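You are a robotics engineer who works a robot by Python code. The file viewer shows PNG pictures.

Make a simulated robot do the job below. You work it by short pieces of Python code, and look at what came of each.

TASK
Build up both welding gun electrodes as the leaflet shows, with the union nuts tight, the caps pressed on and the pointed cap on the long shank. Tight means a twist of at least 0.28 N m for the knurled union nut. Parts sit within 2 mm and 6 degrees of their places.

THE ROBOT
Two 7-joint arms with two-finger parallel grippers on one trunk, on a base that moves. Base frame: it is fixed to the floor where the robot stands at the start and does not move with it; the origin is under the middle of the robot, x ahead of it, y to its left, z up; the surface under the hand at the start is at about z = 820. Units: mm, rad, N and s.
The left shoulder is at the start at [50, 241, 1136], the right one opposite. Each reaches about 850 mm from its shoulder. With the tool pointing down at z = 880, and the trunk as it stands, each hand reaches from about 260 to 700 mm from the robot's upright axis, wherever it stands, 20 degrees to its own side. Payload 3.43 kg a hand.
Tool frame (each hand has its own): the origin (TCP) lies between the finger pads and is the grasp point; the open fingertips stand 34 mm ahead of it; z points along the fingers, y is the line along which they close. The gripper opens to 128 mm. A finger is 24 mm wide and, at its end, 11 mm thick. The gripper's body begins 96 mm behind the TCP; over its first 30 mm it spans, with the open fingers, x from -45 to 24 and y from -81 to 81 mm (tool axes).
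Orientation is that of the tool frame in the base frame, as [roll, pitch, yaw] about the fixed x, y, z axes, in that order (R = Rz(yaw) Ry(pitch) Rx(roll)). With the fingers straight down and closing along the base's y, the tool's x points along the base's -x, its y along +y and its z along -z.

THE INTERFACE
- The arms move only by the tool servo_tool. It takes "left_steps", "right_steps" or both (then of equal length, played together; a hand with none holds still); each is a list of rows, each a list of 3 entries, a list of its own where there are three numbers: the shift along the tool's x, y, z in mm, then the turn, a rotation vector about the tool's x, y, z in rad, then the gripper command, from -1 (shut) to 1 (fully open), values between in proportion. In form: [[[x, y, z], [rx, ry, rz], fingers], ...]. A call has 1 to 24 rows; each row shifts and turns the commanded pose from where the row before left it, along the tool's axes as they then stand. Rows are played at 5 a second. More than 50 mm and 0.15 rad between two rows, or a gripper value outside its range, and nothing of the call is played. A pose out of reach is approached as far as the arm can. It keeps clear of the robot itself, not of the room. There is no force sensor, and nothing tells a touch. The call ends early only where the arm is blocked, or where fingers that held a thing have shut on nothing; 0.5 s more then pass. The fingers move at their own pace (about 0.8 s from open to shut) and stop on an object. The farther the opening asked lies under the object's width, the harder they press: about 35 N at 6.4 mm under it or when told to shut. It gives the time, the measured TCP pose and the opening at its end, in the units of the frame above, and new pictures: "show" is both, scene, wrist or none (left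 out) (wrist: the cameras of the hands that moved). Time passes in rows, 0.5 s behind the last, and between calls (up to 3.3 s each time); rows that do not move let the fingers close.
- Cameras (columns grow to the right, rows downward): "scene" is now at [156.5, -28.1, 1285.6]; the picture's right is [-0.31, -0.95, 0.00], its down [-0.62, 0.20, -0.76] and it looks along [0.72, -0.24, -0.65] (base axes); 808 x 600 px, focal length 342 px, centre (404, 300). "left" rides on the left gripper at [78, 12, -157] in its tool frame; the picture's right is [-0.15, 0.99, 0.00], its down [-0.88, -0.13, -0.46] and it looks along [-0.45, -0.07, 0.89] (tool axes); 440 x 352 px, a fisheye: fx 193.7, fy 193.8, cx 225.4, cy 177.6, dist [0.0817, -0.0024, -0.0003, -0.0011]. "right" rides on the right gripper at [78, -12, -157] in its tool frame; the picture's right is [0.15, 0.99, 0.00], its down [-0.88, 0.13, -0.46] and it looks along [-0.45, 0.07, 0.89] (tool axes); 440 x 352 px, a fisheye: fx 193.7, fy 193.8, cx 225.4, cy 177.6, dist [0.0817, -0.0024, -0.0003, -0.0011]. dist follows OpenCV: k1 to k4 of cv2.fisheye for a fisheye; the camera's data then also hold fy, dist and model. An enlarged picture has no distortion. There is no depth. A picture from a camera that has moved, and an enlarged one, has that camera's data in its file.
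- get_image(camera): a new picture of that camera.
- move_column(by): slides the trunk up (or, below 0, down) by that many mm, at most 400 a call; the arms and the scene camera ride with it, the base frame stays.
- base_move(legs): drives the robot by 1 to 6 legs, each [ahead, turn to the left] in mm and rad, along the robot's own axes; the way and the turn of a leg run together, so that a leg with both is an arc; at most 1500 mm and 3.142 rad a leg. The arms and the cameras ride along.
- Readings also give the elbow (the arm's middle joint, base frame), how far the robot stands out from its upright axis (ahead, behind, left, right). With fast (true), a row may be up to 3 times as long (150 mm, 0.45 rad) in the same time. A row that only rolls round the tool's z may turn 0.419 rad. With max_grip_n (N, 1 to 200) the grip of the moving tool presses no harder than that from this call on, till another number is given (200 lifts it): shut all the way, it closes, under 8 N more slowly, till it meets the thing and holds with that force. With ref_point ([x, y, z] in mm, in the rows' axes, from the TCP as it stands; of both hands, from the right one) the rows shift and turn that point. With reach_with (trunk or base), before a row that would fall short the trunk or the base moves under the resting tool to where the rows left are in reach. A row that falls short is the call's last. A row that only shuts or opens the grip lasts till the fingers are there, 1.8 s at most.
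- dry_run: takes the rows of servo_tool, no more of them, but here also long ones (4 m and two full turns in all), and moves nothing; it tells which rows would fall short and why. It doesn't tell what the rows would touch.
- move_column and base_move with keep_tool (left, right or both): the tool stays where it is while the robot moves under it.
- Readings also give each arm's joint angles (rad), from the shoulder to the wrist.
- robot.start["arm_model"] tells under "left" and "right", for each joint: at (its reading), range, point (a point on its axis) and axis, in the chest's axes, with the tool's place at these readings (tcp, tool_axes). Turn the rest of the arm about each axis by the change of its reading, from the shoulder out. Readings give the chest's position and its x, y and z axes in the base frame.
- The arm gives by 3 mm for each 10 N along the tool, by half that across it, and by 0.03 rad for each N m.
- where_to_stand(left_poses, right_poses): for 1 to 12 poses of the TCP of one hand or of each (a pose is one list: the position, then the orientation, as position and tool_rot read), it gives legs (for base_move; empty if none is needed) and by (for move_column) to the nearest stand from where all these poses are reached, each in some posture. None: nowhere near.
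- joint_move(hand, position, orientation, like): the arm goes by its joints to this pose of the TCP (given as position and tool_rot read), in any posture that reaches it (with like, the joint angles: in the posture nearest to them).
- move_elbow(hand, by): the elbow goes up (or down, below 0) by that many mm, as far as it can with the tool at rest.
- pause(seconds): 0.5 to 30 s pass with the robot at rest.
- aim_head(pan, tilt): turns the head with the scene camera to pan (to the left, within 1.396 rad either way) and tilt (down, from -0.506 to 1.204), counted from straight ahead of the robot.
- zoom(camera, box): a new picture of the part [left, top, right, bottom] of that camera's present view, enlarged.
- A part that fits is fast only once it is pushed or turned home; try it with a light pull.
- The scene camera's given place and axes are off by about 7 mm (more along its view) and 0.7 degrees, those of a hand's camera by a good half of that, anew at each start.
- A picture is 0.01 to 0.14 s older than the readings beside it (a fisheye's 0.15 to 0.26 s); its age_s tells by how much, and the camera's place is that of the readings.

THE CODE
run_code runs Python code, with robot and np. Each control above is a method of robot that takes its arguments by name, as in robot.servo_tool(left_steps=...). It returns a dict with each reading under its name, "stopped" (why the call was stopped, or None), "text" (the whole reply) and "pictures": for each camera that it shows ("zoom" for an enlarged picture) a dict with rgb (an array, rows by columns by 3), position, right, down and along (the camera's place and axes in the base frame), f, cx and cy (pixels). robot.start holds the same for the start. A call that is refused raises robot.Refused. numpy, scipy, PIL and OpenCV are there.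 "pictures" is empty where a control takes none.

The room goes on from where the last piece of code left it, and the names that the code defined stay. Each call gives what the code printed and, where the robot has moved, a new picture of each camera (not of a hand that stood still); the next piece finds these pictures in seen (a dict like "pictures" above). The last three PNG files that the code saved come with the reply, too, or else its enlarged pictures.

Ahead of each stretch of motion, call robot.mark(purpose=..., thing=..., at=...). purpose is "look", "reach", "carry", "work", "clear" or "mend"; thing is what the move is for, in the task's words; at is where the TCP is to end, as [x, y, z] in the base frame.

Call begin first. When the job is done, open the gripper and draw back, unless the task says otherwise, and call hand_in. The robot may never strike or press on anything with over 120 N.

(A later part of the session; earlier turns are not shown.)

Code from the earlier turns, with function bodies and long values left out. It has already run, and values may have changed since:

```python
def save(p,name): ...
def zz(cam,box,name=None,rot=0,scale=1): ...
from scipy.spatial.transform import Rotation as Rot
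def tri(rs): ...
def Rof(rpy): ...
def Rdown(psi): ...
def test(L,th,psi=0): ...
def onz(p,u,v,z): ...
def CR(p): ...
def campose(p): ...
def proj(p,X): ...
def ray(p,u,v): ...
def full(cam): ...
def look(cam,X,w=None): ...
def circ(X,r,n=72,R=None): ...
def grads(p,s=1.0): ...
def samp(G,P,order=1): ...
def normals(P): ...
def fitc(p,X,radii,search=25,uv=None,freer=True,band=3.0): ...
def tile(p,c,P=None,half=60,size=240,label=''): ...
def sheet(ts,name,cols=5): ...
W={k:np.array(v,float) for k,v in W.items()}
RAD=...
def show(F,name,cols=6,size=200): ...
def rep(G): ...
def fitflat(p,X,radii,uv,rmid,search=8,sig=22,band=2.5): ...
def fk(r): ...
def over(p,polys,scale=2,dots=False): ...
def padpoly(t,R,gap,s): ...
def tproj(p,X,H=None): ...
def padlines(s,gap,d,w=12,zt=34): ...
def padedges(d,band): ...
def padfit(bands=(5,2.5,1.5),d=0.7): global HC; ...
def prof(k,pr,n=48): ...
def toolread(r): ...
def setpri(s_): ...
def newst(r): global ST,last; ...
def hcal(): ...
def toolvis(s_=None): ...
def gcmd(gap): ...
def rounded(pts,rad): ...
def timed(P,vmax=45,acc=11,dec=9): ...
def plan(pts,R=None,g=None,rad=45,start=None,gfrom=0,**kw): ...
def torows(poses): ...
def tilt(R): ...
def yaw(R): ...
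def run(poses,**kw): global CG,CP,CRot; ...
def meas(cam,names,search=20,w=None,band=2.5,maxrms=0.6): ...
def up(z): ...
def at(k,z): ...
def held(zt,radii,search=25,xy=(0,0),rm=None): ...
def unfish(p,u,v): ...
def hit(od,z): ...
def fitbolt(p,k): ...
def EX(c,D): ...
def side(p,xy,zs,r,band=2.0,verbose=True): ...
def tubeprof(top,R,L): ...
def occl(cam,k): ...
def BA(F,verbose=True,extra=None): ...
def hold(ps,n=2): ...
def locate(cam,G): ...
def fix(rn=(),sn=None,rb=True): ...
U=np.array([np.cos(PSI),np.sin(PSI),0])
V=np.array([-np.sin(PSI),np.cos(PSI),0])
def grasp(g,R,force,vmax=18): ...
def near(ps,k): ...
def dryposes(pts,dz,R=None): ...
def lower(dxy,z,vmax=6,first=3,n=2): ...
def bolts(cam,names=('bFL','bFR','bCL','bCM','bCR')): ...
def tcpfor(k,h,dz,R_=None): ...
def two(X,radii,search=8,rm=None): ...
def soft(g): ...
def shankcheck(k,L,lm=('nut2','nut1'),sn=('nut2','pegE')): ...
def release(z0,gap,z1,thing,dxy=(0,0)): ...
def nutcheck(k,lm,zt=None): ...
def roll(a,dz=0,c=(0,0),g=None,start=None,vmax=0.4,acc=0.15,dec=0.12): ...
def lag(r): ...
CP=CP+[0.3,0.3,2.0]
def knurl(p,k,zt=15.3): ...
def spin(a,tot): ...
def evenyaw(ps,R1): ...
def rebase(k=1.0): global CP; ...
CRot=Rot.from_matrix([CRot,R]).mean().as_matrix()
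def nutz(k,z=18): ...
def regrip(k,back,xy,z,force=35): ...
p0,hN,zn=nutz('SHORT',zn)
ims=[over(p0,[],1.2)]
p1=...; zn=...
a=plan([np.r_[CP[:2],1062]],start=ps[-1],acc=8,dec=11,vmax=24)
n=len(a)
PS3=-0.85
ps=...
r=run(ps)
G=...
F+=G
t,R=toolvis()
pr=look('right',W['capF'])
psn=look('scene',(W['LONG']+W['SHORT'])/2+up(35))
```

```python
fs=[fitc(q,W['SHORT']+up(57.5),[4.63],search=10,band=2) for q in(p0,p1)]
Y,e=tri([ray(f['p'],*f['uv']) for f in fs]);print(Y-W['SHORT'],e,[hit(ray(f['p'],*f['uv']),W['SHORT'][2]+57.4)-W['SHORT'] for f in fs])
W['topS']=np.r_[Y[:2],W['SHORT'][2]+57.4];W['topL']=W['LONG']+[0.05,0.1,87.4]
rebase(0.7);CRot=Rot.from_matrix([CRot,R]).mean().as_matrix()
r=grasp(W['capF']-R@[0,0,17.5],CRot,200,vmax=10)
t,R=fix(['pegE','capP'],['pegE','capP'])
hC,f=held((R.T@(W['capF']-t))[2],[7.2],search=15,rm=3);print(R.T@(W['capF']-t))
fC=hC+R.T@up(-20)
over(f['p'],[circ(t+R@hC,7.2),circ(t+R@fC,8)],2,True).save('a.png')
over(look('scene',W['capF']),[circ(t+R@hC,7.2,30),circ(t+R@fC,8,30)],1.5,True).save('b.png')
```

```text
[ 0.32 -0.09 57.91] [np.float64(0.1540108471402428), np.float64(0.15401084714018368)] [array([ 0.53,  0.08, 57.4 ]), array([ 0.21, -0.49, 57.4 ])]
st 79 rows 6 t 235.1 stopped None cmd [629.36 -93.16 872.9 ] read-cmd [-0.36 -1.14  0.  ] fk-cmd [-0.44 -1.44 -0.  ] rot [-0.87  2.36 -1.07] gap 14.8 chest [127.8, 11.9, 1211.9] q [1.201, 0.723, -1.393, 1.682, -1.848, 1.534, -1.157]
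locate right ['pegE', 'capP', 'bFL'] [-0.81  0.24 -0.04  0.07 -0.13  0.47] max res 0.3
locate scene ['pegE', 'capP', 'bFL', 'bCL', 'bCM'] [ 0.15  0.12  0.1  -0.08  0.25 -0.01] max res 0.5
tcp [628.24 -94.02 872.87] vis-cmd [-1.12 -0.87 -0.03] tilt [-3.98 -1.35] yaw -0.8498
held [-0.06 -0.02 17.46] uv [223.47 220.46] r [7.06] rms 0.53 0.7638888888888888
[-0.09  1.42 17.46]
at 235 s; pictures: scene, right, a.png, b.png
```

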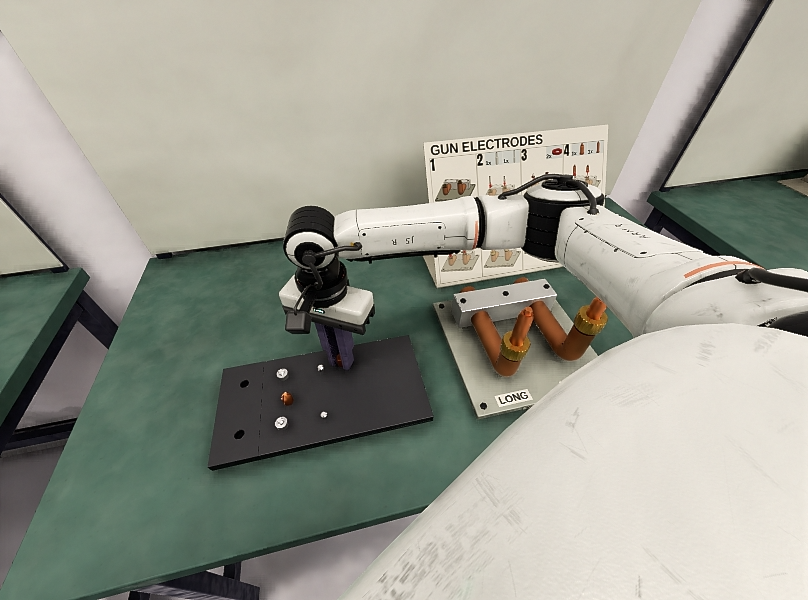

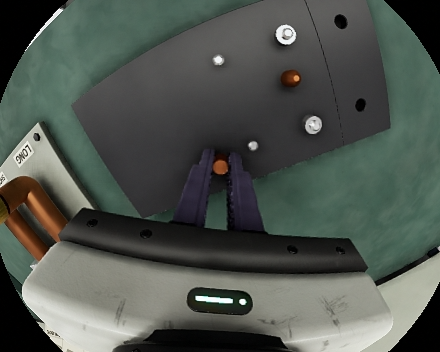

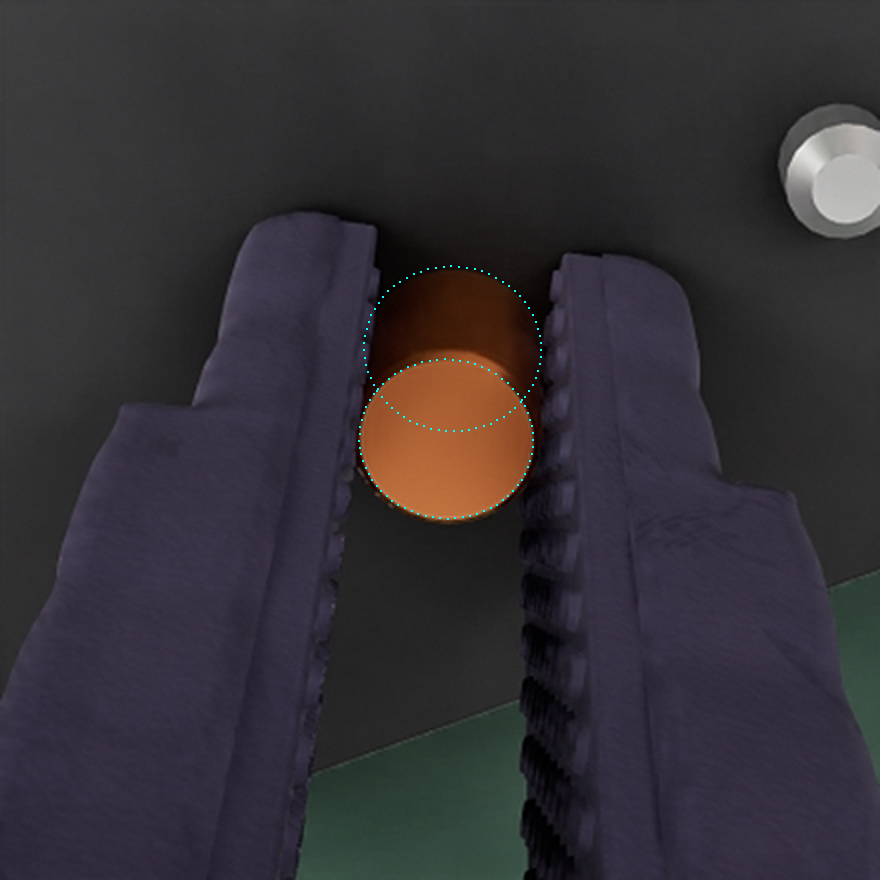

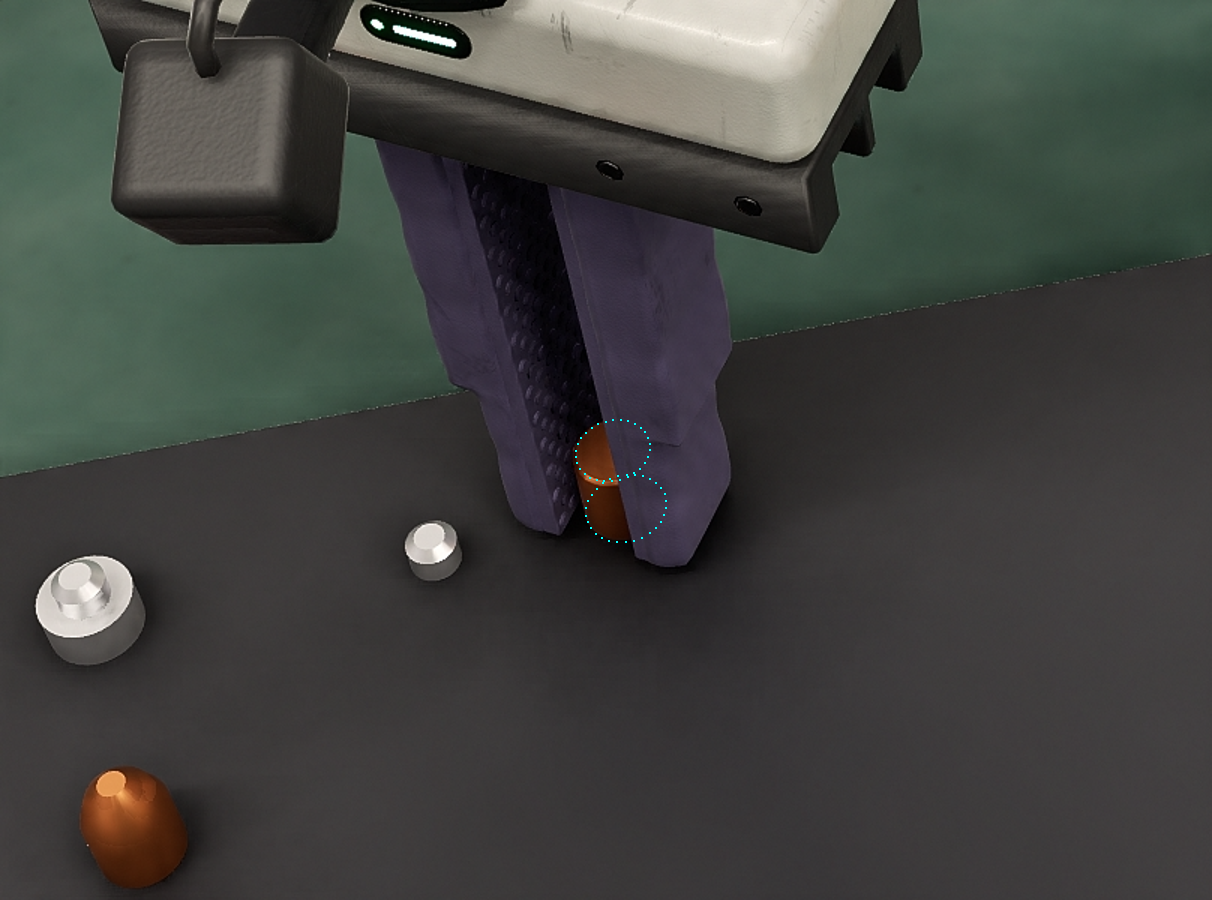

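```python
rebase(0.7);CRot=Rot.from_matrix([CRot,R]).mean().as_matrix()
e=tcpfor('topS',fC,5)
robot.mark(purpose="carry",thing="flat cap",at=list(tcpfor('topS',fC,-9)))
ps=plan([np.r_[CP[:2],1000],e+up(26)+55*U+140*V,e+up(24),e+up(9)],rad=[80,80,14],dec=10)
ps=hold(ps+[(e+up(z),CRot,-1) for z in(5.5,2.5,0.7,0)])
dr=robot.dry_run(right_steps=torows(ps))['text'];print(len(ps),near(ps,'LONG'),dr);assert dr.startswith('every')
r=run(ps)
RAD['topL']=[4.63];RAD['topS']=[4.63]
def capcheck(k,lm,rtop,sn=('pegE',)):
    t,R=fix(lm,sn)
    h,f=held(hC[2],[rtop],search=9,rm=3 if rtop>5 else None);foot=t+R@fC;d=foot-W[k];print('cap foot-'+k,d,'slip',h-hC)
    ov=[circ(foot,8,40),circ(t+R@hC,rtop,30),circ(W[k],4.63,24),circ(W[k]-up(9),8,40)]
    pr=look('right',foot+up(5));psn=look('scene',foot)
    sheet([tile(pr,proj(pr,foot+up(5))[0],proj(pr,np.vstack(ov)),half=120,size=720),tile(psn,proj(psn,foot)[0],proj(psn,np.vstack(ov)),half=100,size=720)],'a.png')
    tile(psn,proj(psn,foot)[0],None,half=90,size=900).save('b.png')
    return d
d=capcheck('topS',['topL','pegE'],7.2)
```

```text
22 (np.float64(43.9), np.float64(1073.3)) every row is in reach
st 80 rows 22 t 239.6 stopped None cmd [ 426.62 -441.29 1049.41] read-cmd [1.88 2.49 0.69] fk-cmd [1.01 0.53 0.53] rot [-1.14  0.14  1.05] gap 14.8 chest [127.8, 11.9, 1210.9] q [1.339, 2.121, -1.162, 2.196, -1.351, 1.672, -1.99]
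rejected pegE [-0.31  0.44] [4.91] 0.1538147806463623 1.0
locate right ['topL', 'bFL', 'bFR', 'bCL', 'bCM'] [-1.1  -1.71  0.13  0.85  1.37 -1.34] max res 1.5
locate scene ['pegE', 'bFL', 'bCL', 'bCM'] [ 0.12 -0.02  0.07  0.07  0.28  0.04] max res 0.4
tcp [ 427.11 -440.45 1050.11] vis-cmd [0.49 0.84 0.71] tilt [-4.37 -1.24] yaw -0.8498
held [-0.08  0.13 17.46] uv [224.35 220.71] r [7.21] rms 0.45 0.7083333333333334
cap foot-topS [0.48 0.85 5.71] slip [-0.02  0.15  0.  ]
at 240 s; pictures: scene, right, a.png, b.png
```

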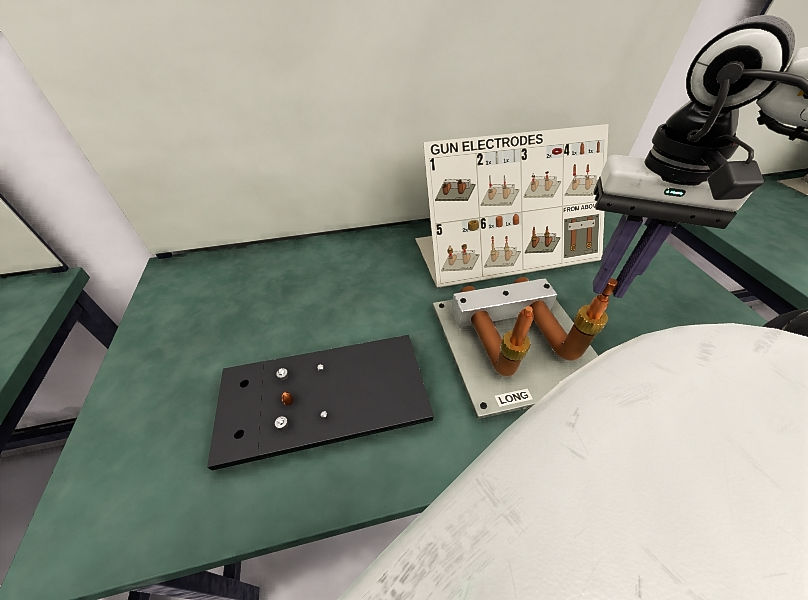

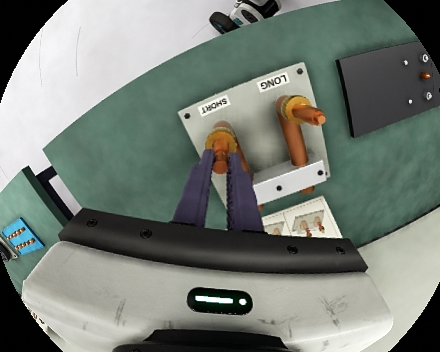

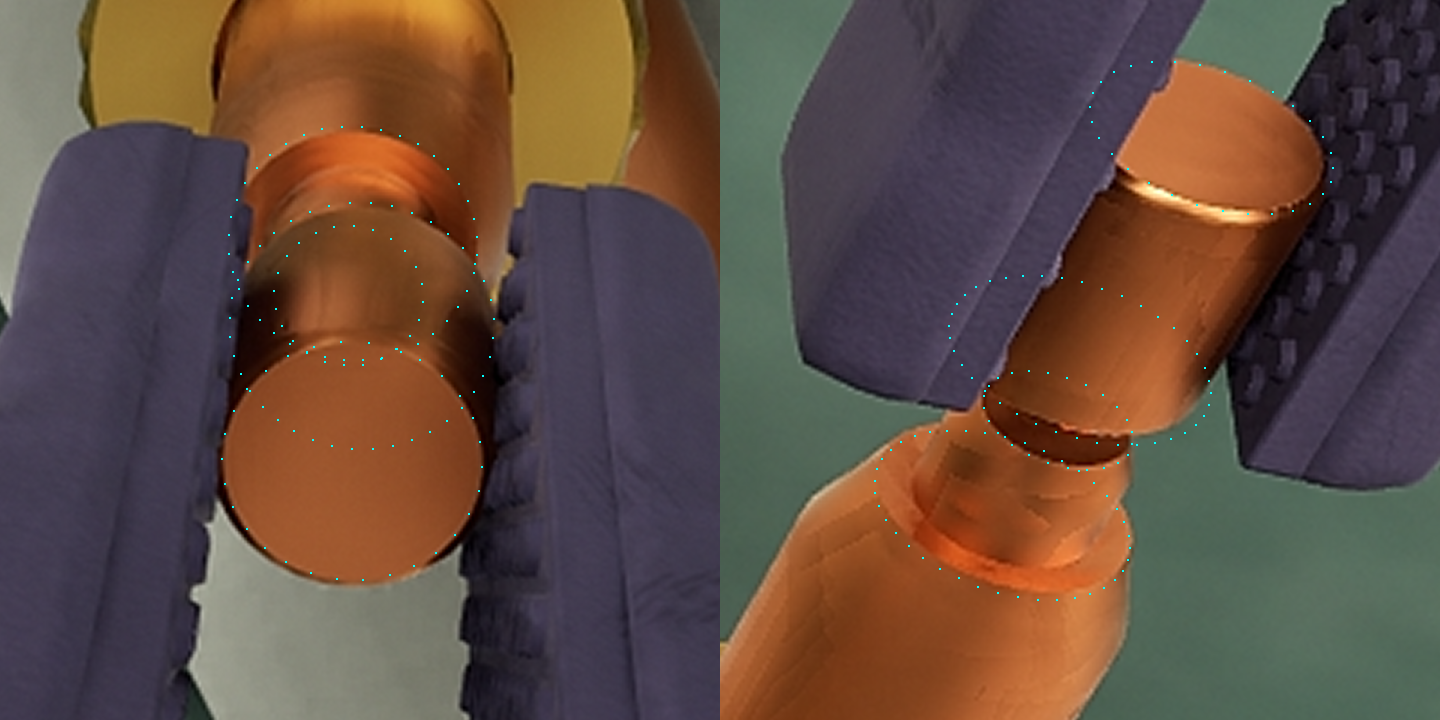

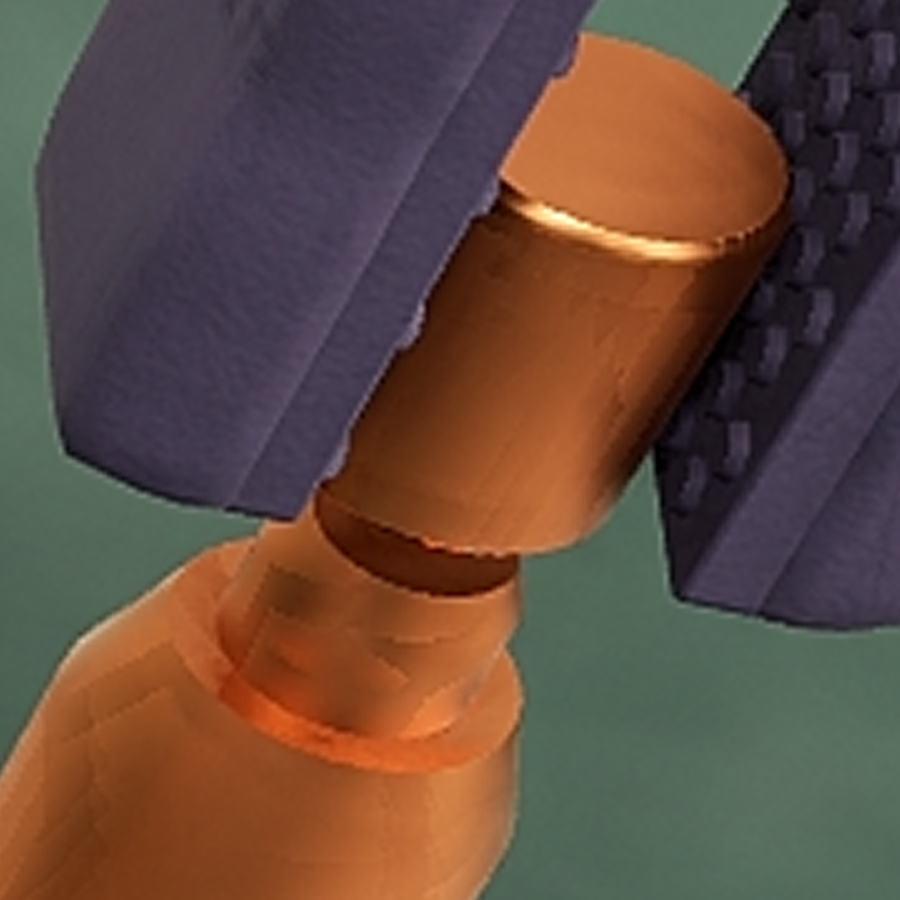

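```python
rebase()
r=lower([-0.6,-0.75],CP[2]-d[2]-4.5,vmax=3,first=1.5)
d=capcheck('topS',['topL'],7.2)
```

```text
st 81 rows 7 t 241.1 stopped None cmd [ 426.51 -441.2  1039.91] read-cmd [-0.11 -1.4   0.19] fk-cmd [ 0.15 -0.8  -0.1 ] rot [-0.26  1.41  0.28] gap 14.8 chest [127.8, 11.9, 1210.9] q [1.333, 2.129, -1.197, 2.201, -1.368, 1.639, -1.997]
locate right ['topL', 'bFL', 'bFR', 'bCL', 'bCM'] [ 0.51  0.69  0.17  0.96  0.06 -0.41] max res 2.3
locate scene ['pegE', 'bFL', 'bCL', 'bCM'] [ 0.1  -0.04  0.08  0.04  0.3   0.06] max res 0.5
tcp [ 426.88 -441.78 1040.22] vis-cmd [ 0.36 -0.58  0.31] tilt [-4.34 -0.24] yaw -0.8496
held [-0.08  0.11 17.46] uv [224.28 220.68] r [7.21] rms 0.53 0.7361111111111112
cap foot-topS [ 0.24 -0.45 -4.19] slip [-0.02  0.14  0.  ]
at 241 s; pictures: scene, right, a.png, b.png
```

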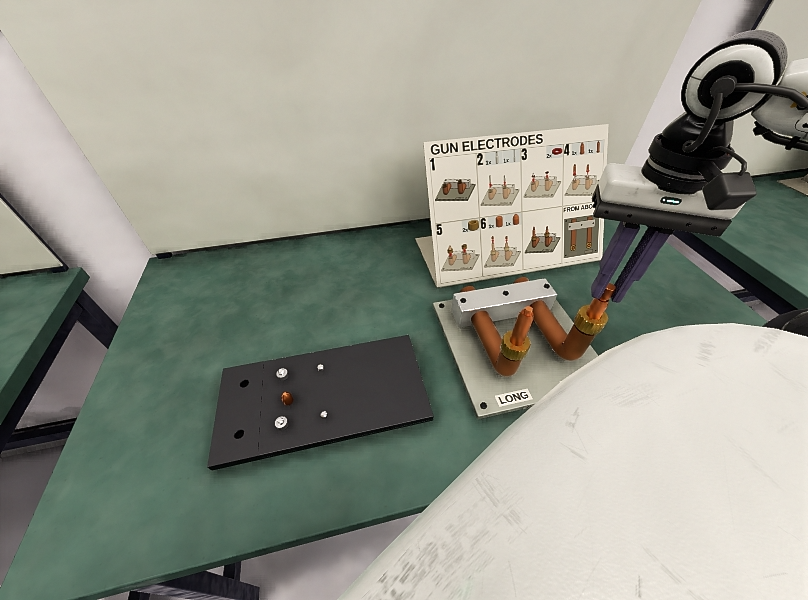

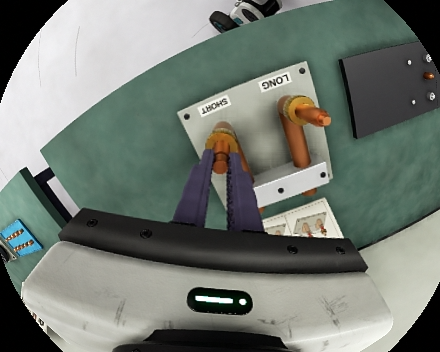

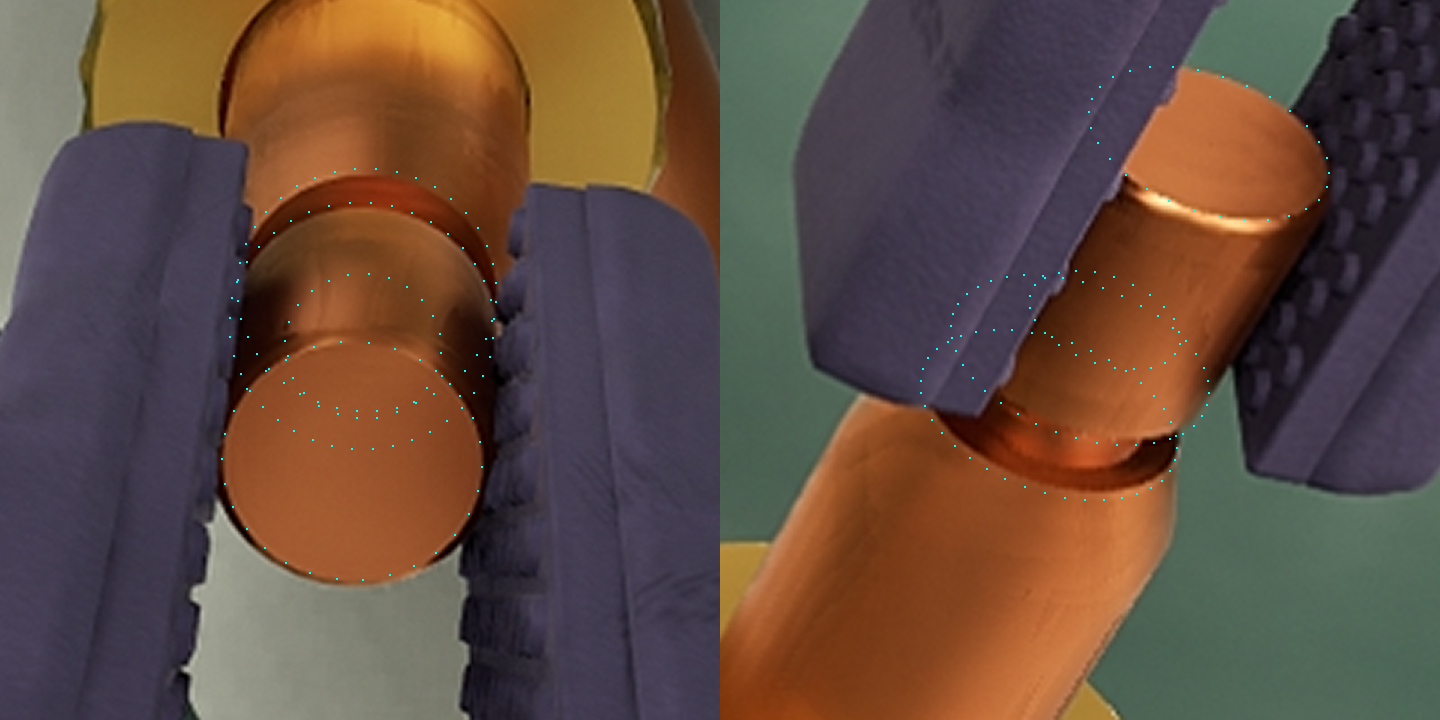

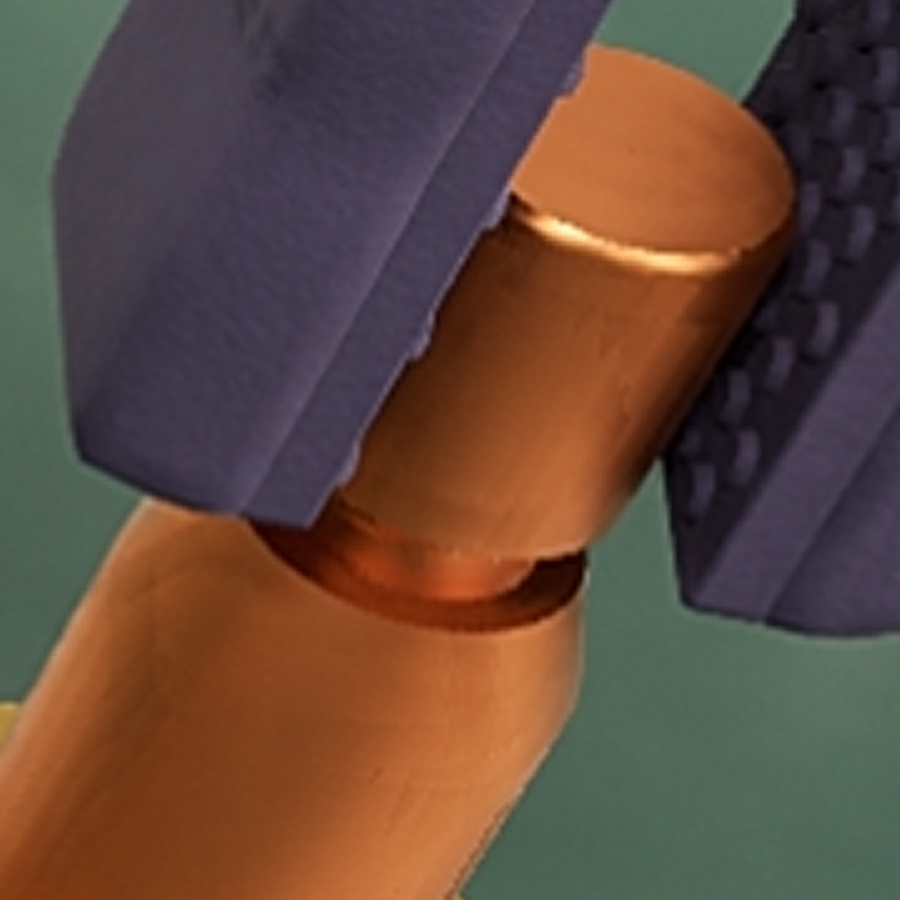

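```python
robot.mark(purpose="work",thing="flat cap",at=list(tcpfor('topS',fC,-9)))
zhome=CP[2]+0.3-d[2]-9
r=run(hold(plan([np.r_[CP[:2]+[-0.15,0.3],zhome-9]],vmax=3,acc=2,dec=1.5),3))
d=capcheck('topS',['topL'],7.2)
```

```text
st 82 rows 10 t 243.2 stopped None cmd [ 426.36 -440.9  1026.4 ] read-cmd [ 0.04 -1.2   7.1 ] fk-cmd [ 0.71 -1.12  8.57] rot [-5.26 -5.89 -1.84] gap 14.8 chest [127.1, 13.0, 1210.8] q [1.328, 2.135, -1.216, 2.208, -1.384, 1.611, -1.997]
locate right ['topL', 'bFL', 'bFR', 'bCL', 'bCM'] [ 0.03  0.73  1.43  0.71 -0.49 -0.86] max res 2.4
locate scene ['pegE', 'bFL', 'bCL', 'bCM'] [ 0.12  0.07  0.11 -0.03  0.32  0.07] max res 0.5
tcp [ 426.46 -441.31 1034.92] vis-cmd [ 0.09 -0.41  8.52] tilt [ 3.5 -5.5] yaw -0.8522
held [-0.72  0.24 17.46] uv [224.53 224.29] r [7.24] rms 0.43 0.7222222222222222
cap foot-topS [ 0.12 -0.18 -9.49] slip [-0.66  0.27  0.  ]
at 243 s; pictures: scene, right, a.png, b.png
```

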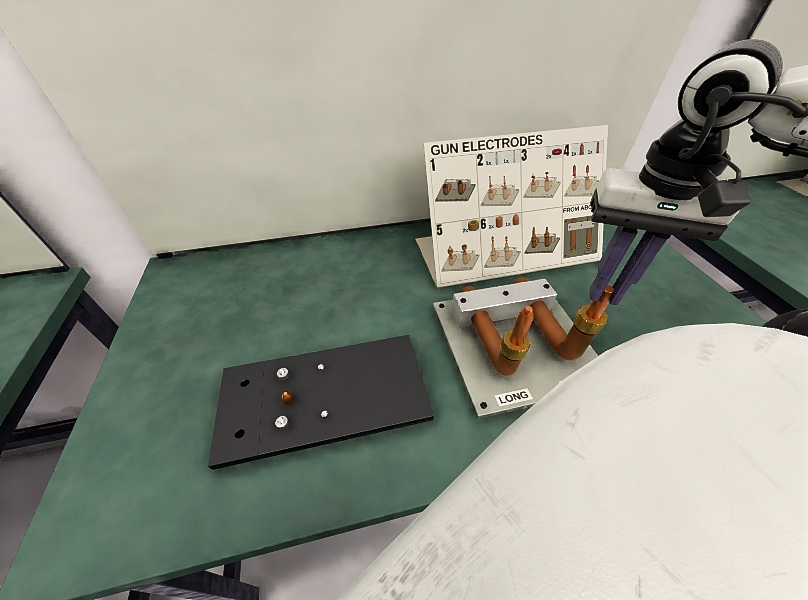

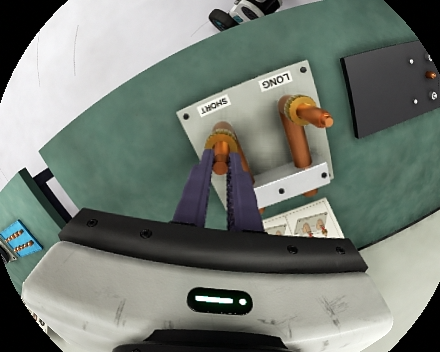

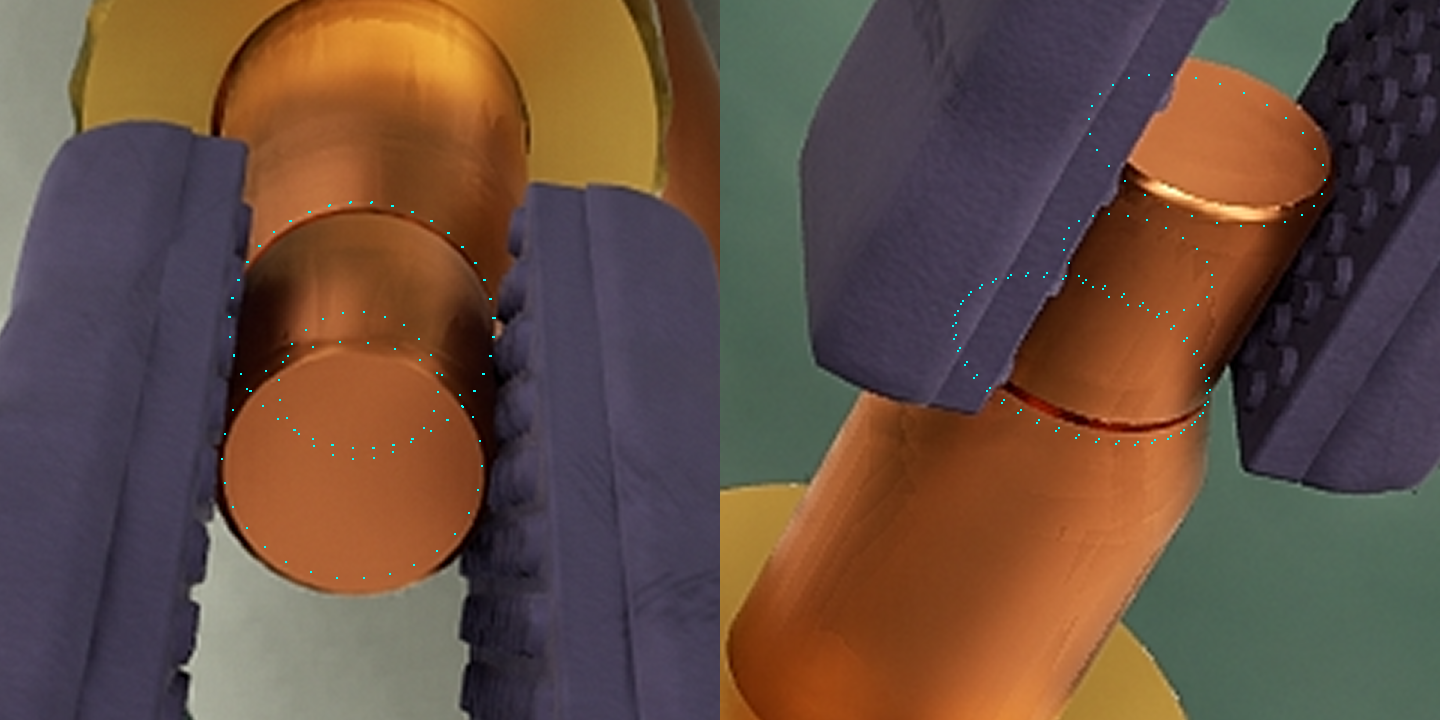

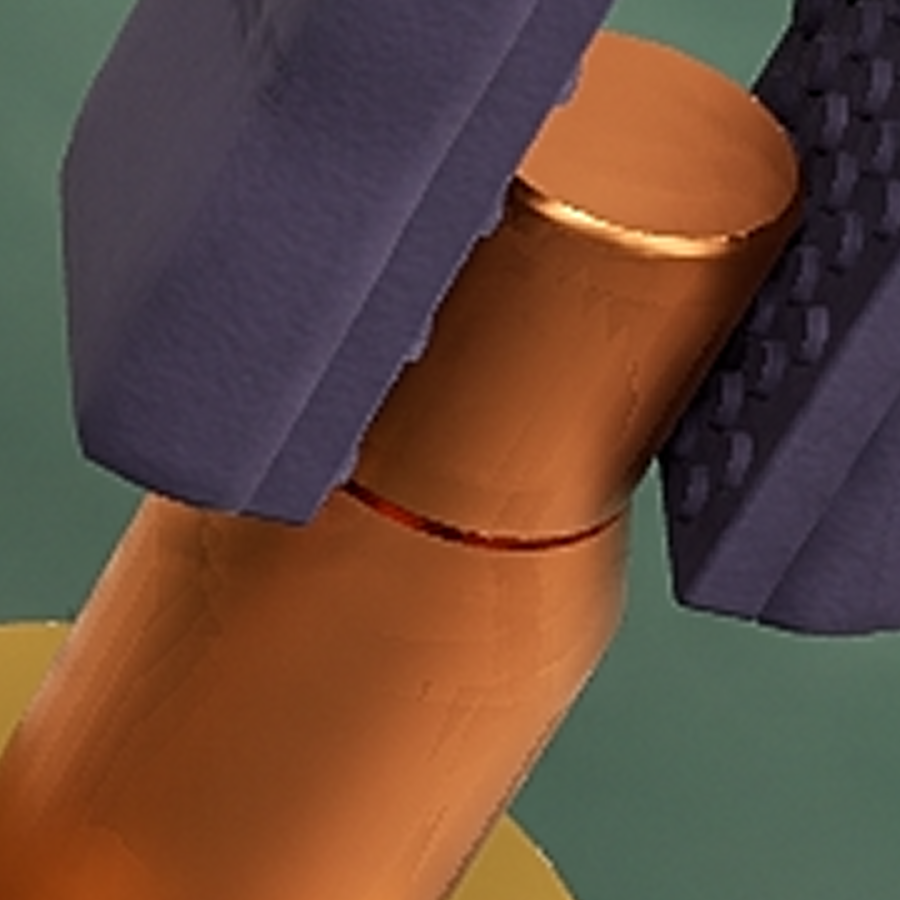

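```python
r=run(hold(plan([np.r_[CP[:2],1037.6]],vmax=4,acc=3,dec=1.5),3))
d=capcheck('topS',['topL'],7.2)
```

```text
st 83 rows 8 t 244.9 stopped None cmd [ 426.36 -440.9  1037.6 ] read-cmd [ 0.24 -1.4  -4.1 ] fk-cmd [-0.26  0.11 -2.28] rot [ 2.1   1.64 -0.78] gap 14.8 chest [127.3, 12.7, 1211.3] q [1.325, 2.133, -1.21, 2.206, -1.375, 1.618, -1.997]
locate right ['topL', 'bFL', 'bFR', 'bCL', 'bCM'] [ 0.12  0.8   1.42 -0.11 -0.1   0.26] max res 1.2
locate scene ['pegE', 'bFL', 'bCL', 'bCM'] [ 0.16 -0.06  0.07  0.04  0.32  0.09] max res 0.4
tcp [ 426.75 -441.5  1034.93] vis-cmd [ 0.38 -0.61 -2.67] tilt [-4.41  1.05] yaw -0.85
held [-0.63  0.26 17.46] uv [224.72 223.81] r [7.25] rms 0.48 0.75
cap foot-topS [ 0.11 -0.12 -9.47] slip [-0.57  0.29  0.  ]
at 245 s; pictures: scene, a.png, b.png
```

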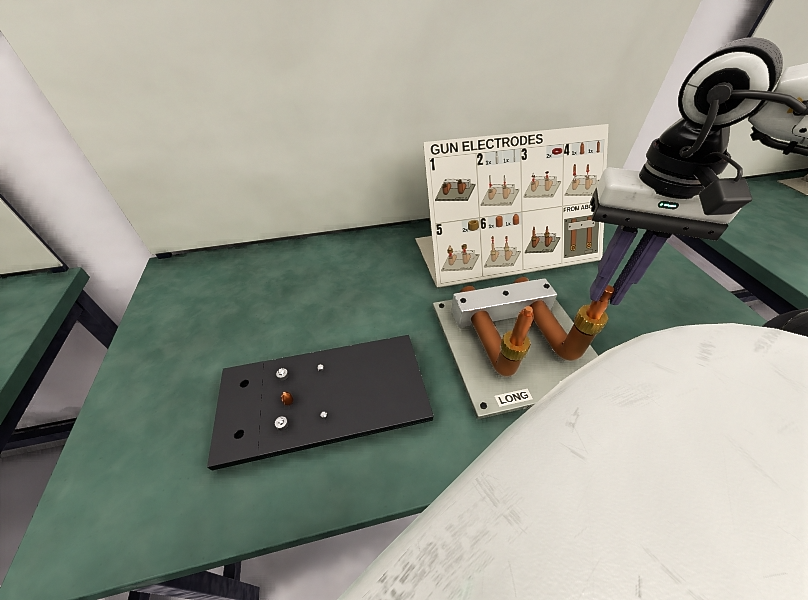

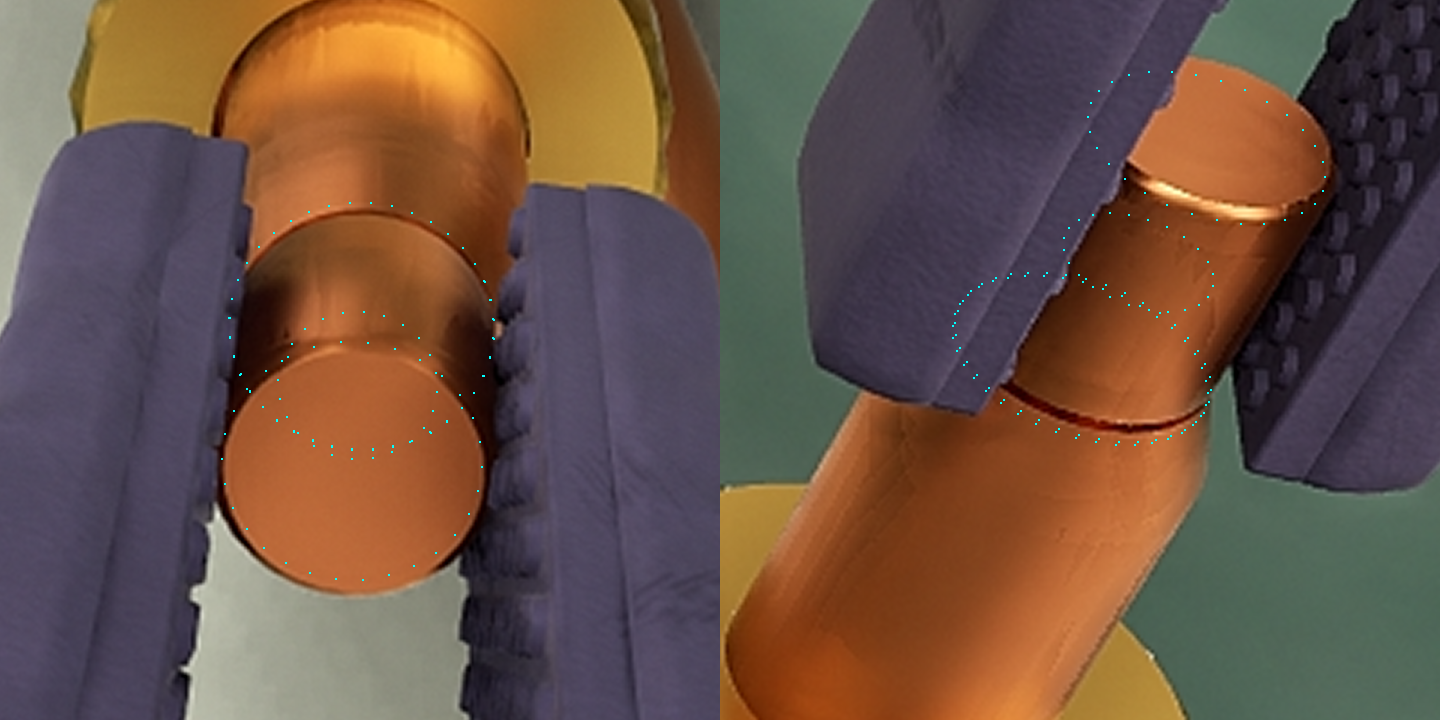

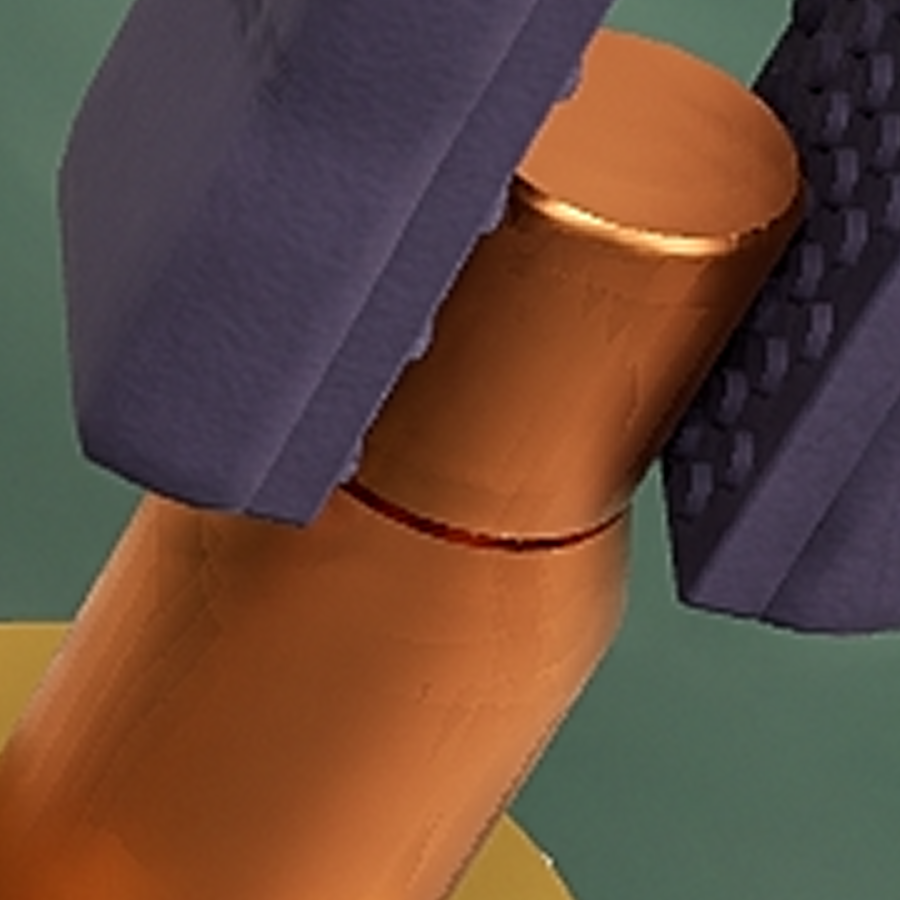

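```python
r=release(1035.6,28,1074,"flat cap")
robot.mark(purpose="reach",thing="pointed cap",at=list(W['capP']+up(12.9)))
ps=hold(plan([at('LONG',1074)+10*U,at('capP',990),W['capP']+up(32)],rad=[50,70]));print(near(ps,'LONG'))
r=run(ps)
G=meas('right',['pegE','capP'],search=12)+bolts('right',['bFL'])+meas('scene',['pegE'],search=6)+bolts('scene',['bFL','bCL','bCM']);rep(G);F+=G;BA(F,False,EX)
t,R=toolvis();print('vis-cmd',t-CP,tilt(R),yaw(R),'part in tool',R.T@(W['capP']-t),W['capP'],W['LONG'])
pr=look('right',W['capP']);over(pr,[circ(W['capP'],2.5,20),circ(W['capP']-up(24),8)],2,True).save('a.png')
```

```text
st 84 rows 7 t 247.0 stopped None cmd [ 426.36 -440.9  1074.  ] read-cmd [ 1.94 -0.8   0.  ] fk-cmd [ 1.41 -0.88 -0.83] rot [ 2.37 -0.54 -0.54] gap 27.9 chest [127.7, 12.2, 1211.4] q [1.36, 2.103, -1.093, 2.166, -1.312, 1.754, -1.986]
(np.float64(9.9), np.float64(1070.9))
st 85 rows 20 t 251.0 stopped None cmd [604.89  11.6  891.62] read-cmd [-0.89 -0.5  -2.12] fk-cmd [ 0.21  0.02 -1.94] rot [1.43 0.57 0.24] gap 27.9 chest [127.8, 12.2, 1211.2] q [1.3, 0.45, -1.478, 1.606, -1.812, 1.553, -0.953]
0 pegE right [-0.06 -5.02] [2.99] 0.06 0.97
1 capP right [-0.52 -5.95] [2.51] 0.03 1.0
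2 bFL right [ 1.87 -1.81] [1.79] 0 0.99
3 pegE scene [-0.04 -0.28] [3.01] 0.05 0.99
4 bFL scene [-0.17 -0.06] [1.23] 0 0.99
5 bCL scene [-0.04 -0.2 ] [1.41] 0 1.0
6 bCM scene [-0.11 -0.13] [1.46] 0 1.0
BA rms 0.44 []
vis-cmd [-0.31 -0.86 -1.48] [-3.38 -0.43] -0.849913113463065 part in tool [ 0.51  0.96 30.56] [604.87  11.76 859.57] [ 462.28 -326.73  919.53]
at 251 s; pictures: scene, right, a.png
```

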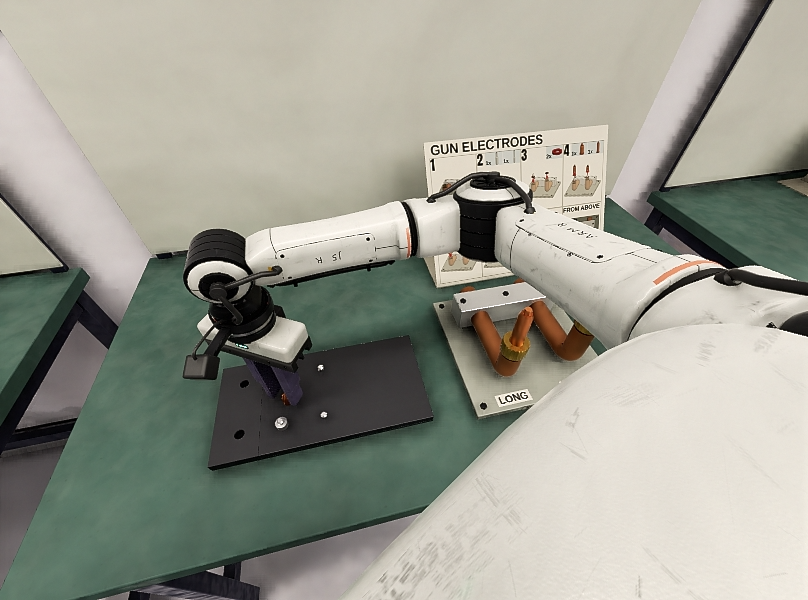

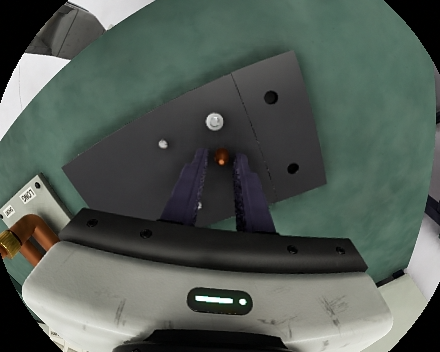

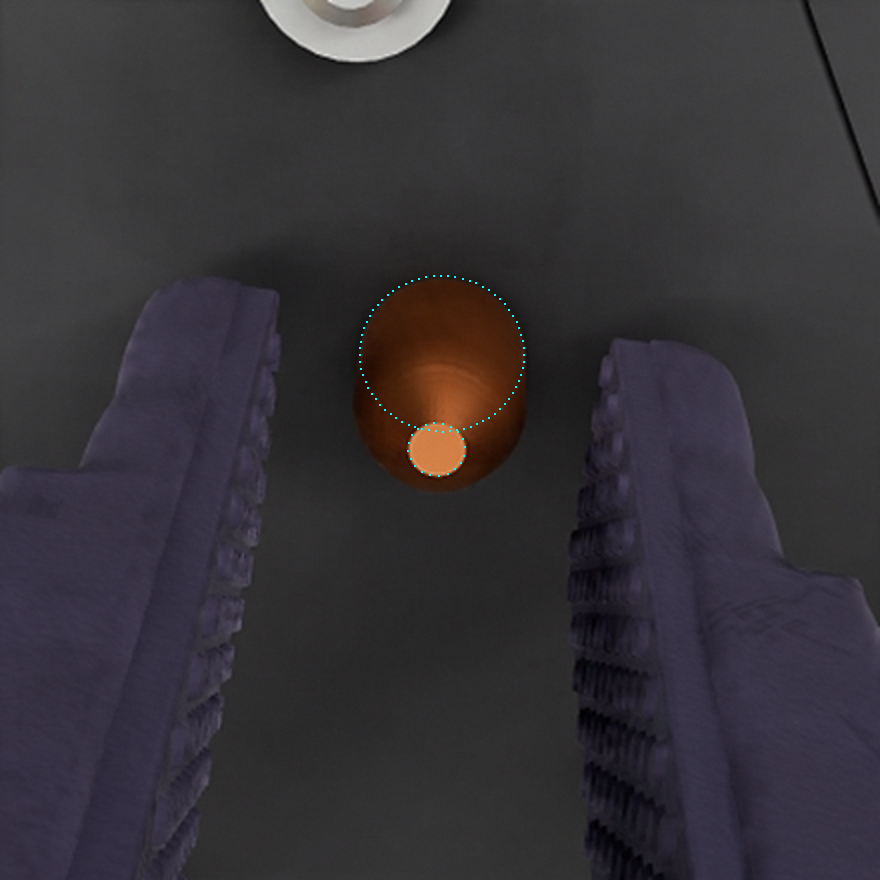

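```python
W['topL']=W['LONG']+[0.05,0.1,87.4]
rebase(0.7)
r=grasp(W['capP']-R@[0,0,13.2],CRot,200,vmax=10)
t,R=fix(['pegE'],['pegE'])
hC,f=held((R.T@(W['capP']-t))[2],[2.52],search=15);print(R.T@(W['capP']-t))
fC=hC+R.T@up(-24)
over(f['p'],[circ(t+R@hC,2.5,20),circ(t+R@fC,8)],1.6,True).save('c.png')
assert 14<r['right_finger_gap']<16.5 and abs(hC[0])<2.5 and abs(hC[1])<0.5
rebase(0.7)
e=tcpfor('topL',fC,5)
robot.mark(purpose="carry",thing="pointed cap",at=list(tcpfor('topL',fC,-9)))
ps=plan([np.r_[CP[:2],1010],e+up(28),e+up(9)],rad=[80,16],dec=10)
ps=hold(ps+[(e+up(z),CRot,-1) for z in(5.5,2.5,0.7,0)])
dr=robot.dry_run(right_steps=torows(ps))['text'];print(len(ps),dr);assert dr.startswith('every')
r=run(ps)
d=capcheck('topL',[],2.52)
Y,fs=two(W['SHORT']+up(69.2),[7.2],search=8,rm=3)
```

```text
st 86 rows 6 t 252.8 stopped None cmd [604.91  11.76 872.77] read-cmd [ 0.09 -0.66 -0.47] fk-cmd [ 0.24 -0.82 -1.78] rot [-0.01  2.52 -0.42] gap 14.8 chest [127.8, 12.2, 1211.2] q [1.272, 0.445, -1.496, 1.585, -1.836, 1.522, -0.962]
locate right ['pegE', 'bFL'] [-0.49 -0.17 -0.41  0.44  0.   -0.42] max res 0.1
locate scene ['pegE', 'bFL', 'bCL', 'bCM'] [0.09 0.07 0.08 0.05 0.27 0.06] max res 0.4
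tcp [604.48  10.98 871.86] vis-cmd [-0.43 -0.78 -0.91] tilt [-5.39 -0.51] yaw -0.8503
held [ 0.23  0.07 12.29] uv [223.16 219.48] r [2.51] rms 0.03 1.0
[ 0.29  0.85 12.29]
22 every row is in reach
st 87 rows 22 t 257.3 stopped None cmd [ 462.5  -326.85 1048.22] read-cmd [0.6  1.45 1.88] fk-cmd [0.82 1.93 2.19] rot [ 1.01  0.93 -0.92] gap 14.7 chest [127.5, 13.1, 1211.7] q [1.485, 1.747, -1.19, 2.337, -1.349, 1.775, -1.482]
locate right ['bFL', 'bFR', 'bCL'] [ 0.02 -0.04 -0.17 -1.03  0.5   0.76] max res 0.8
locate scene ['pegE', 'bFL', 'bCL', 'bBL'] [-0.39 -0.24 -0.01  0.35 -0.53  0.44] max res 0.9
tcp [ 463.08 -325.56 1049.96] vis-cmd [0.58 1.29 1.74] tilt [-4.3  -0.97] yaw -0.8496
held [ 0.21  0.17 12.29] uv [223.74 219.67] r [2.52] rms 0.1 0.9305555555555556
cap foot-topL [0.62 1.27 6.74] slip [-0.02  0.1   0.  ]
two: off [0.36 0.29 0.33] miss [0.06 0.06] [(array([7.02]), np.float64(0.34), np.float64(0.89)), (array([7.02]), np.float64(0.39), np.float64(1.0))]
at 257 s; pictures: scene, right, c.png, a.png, b.png
```

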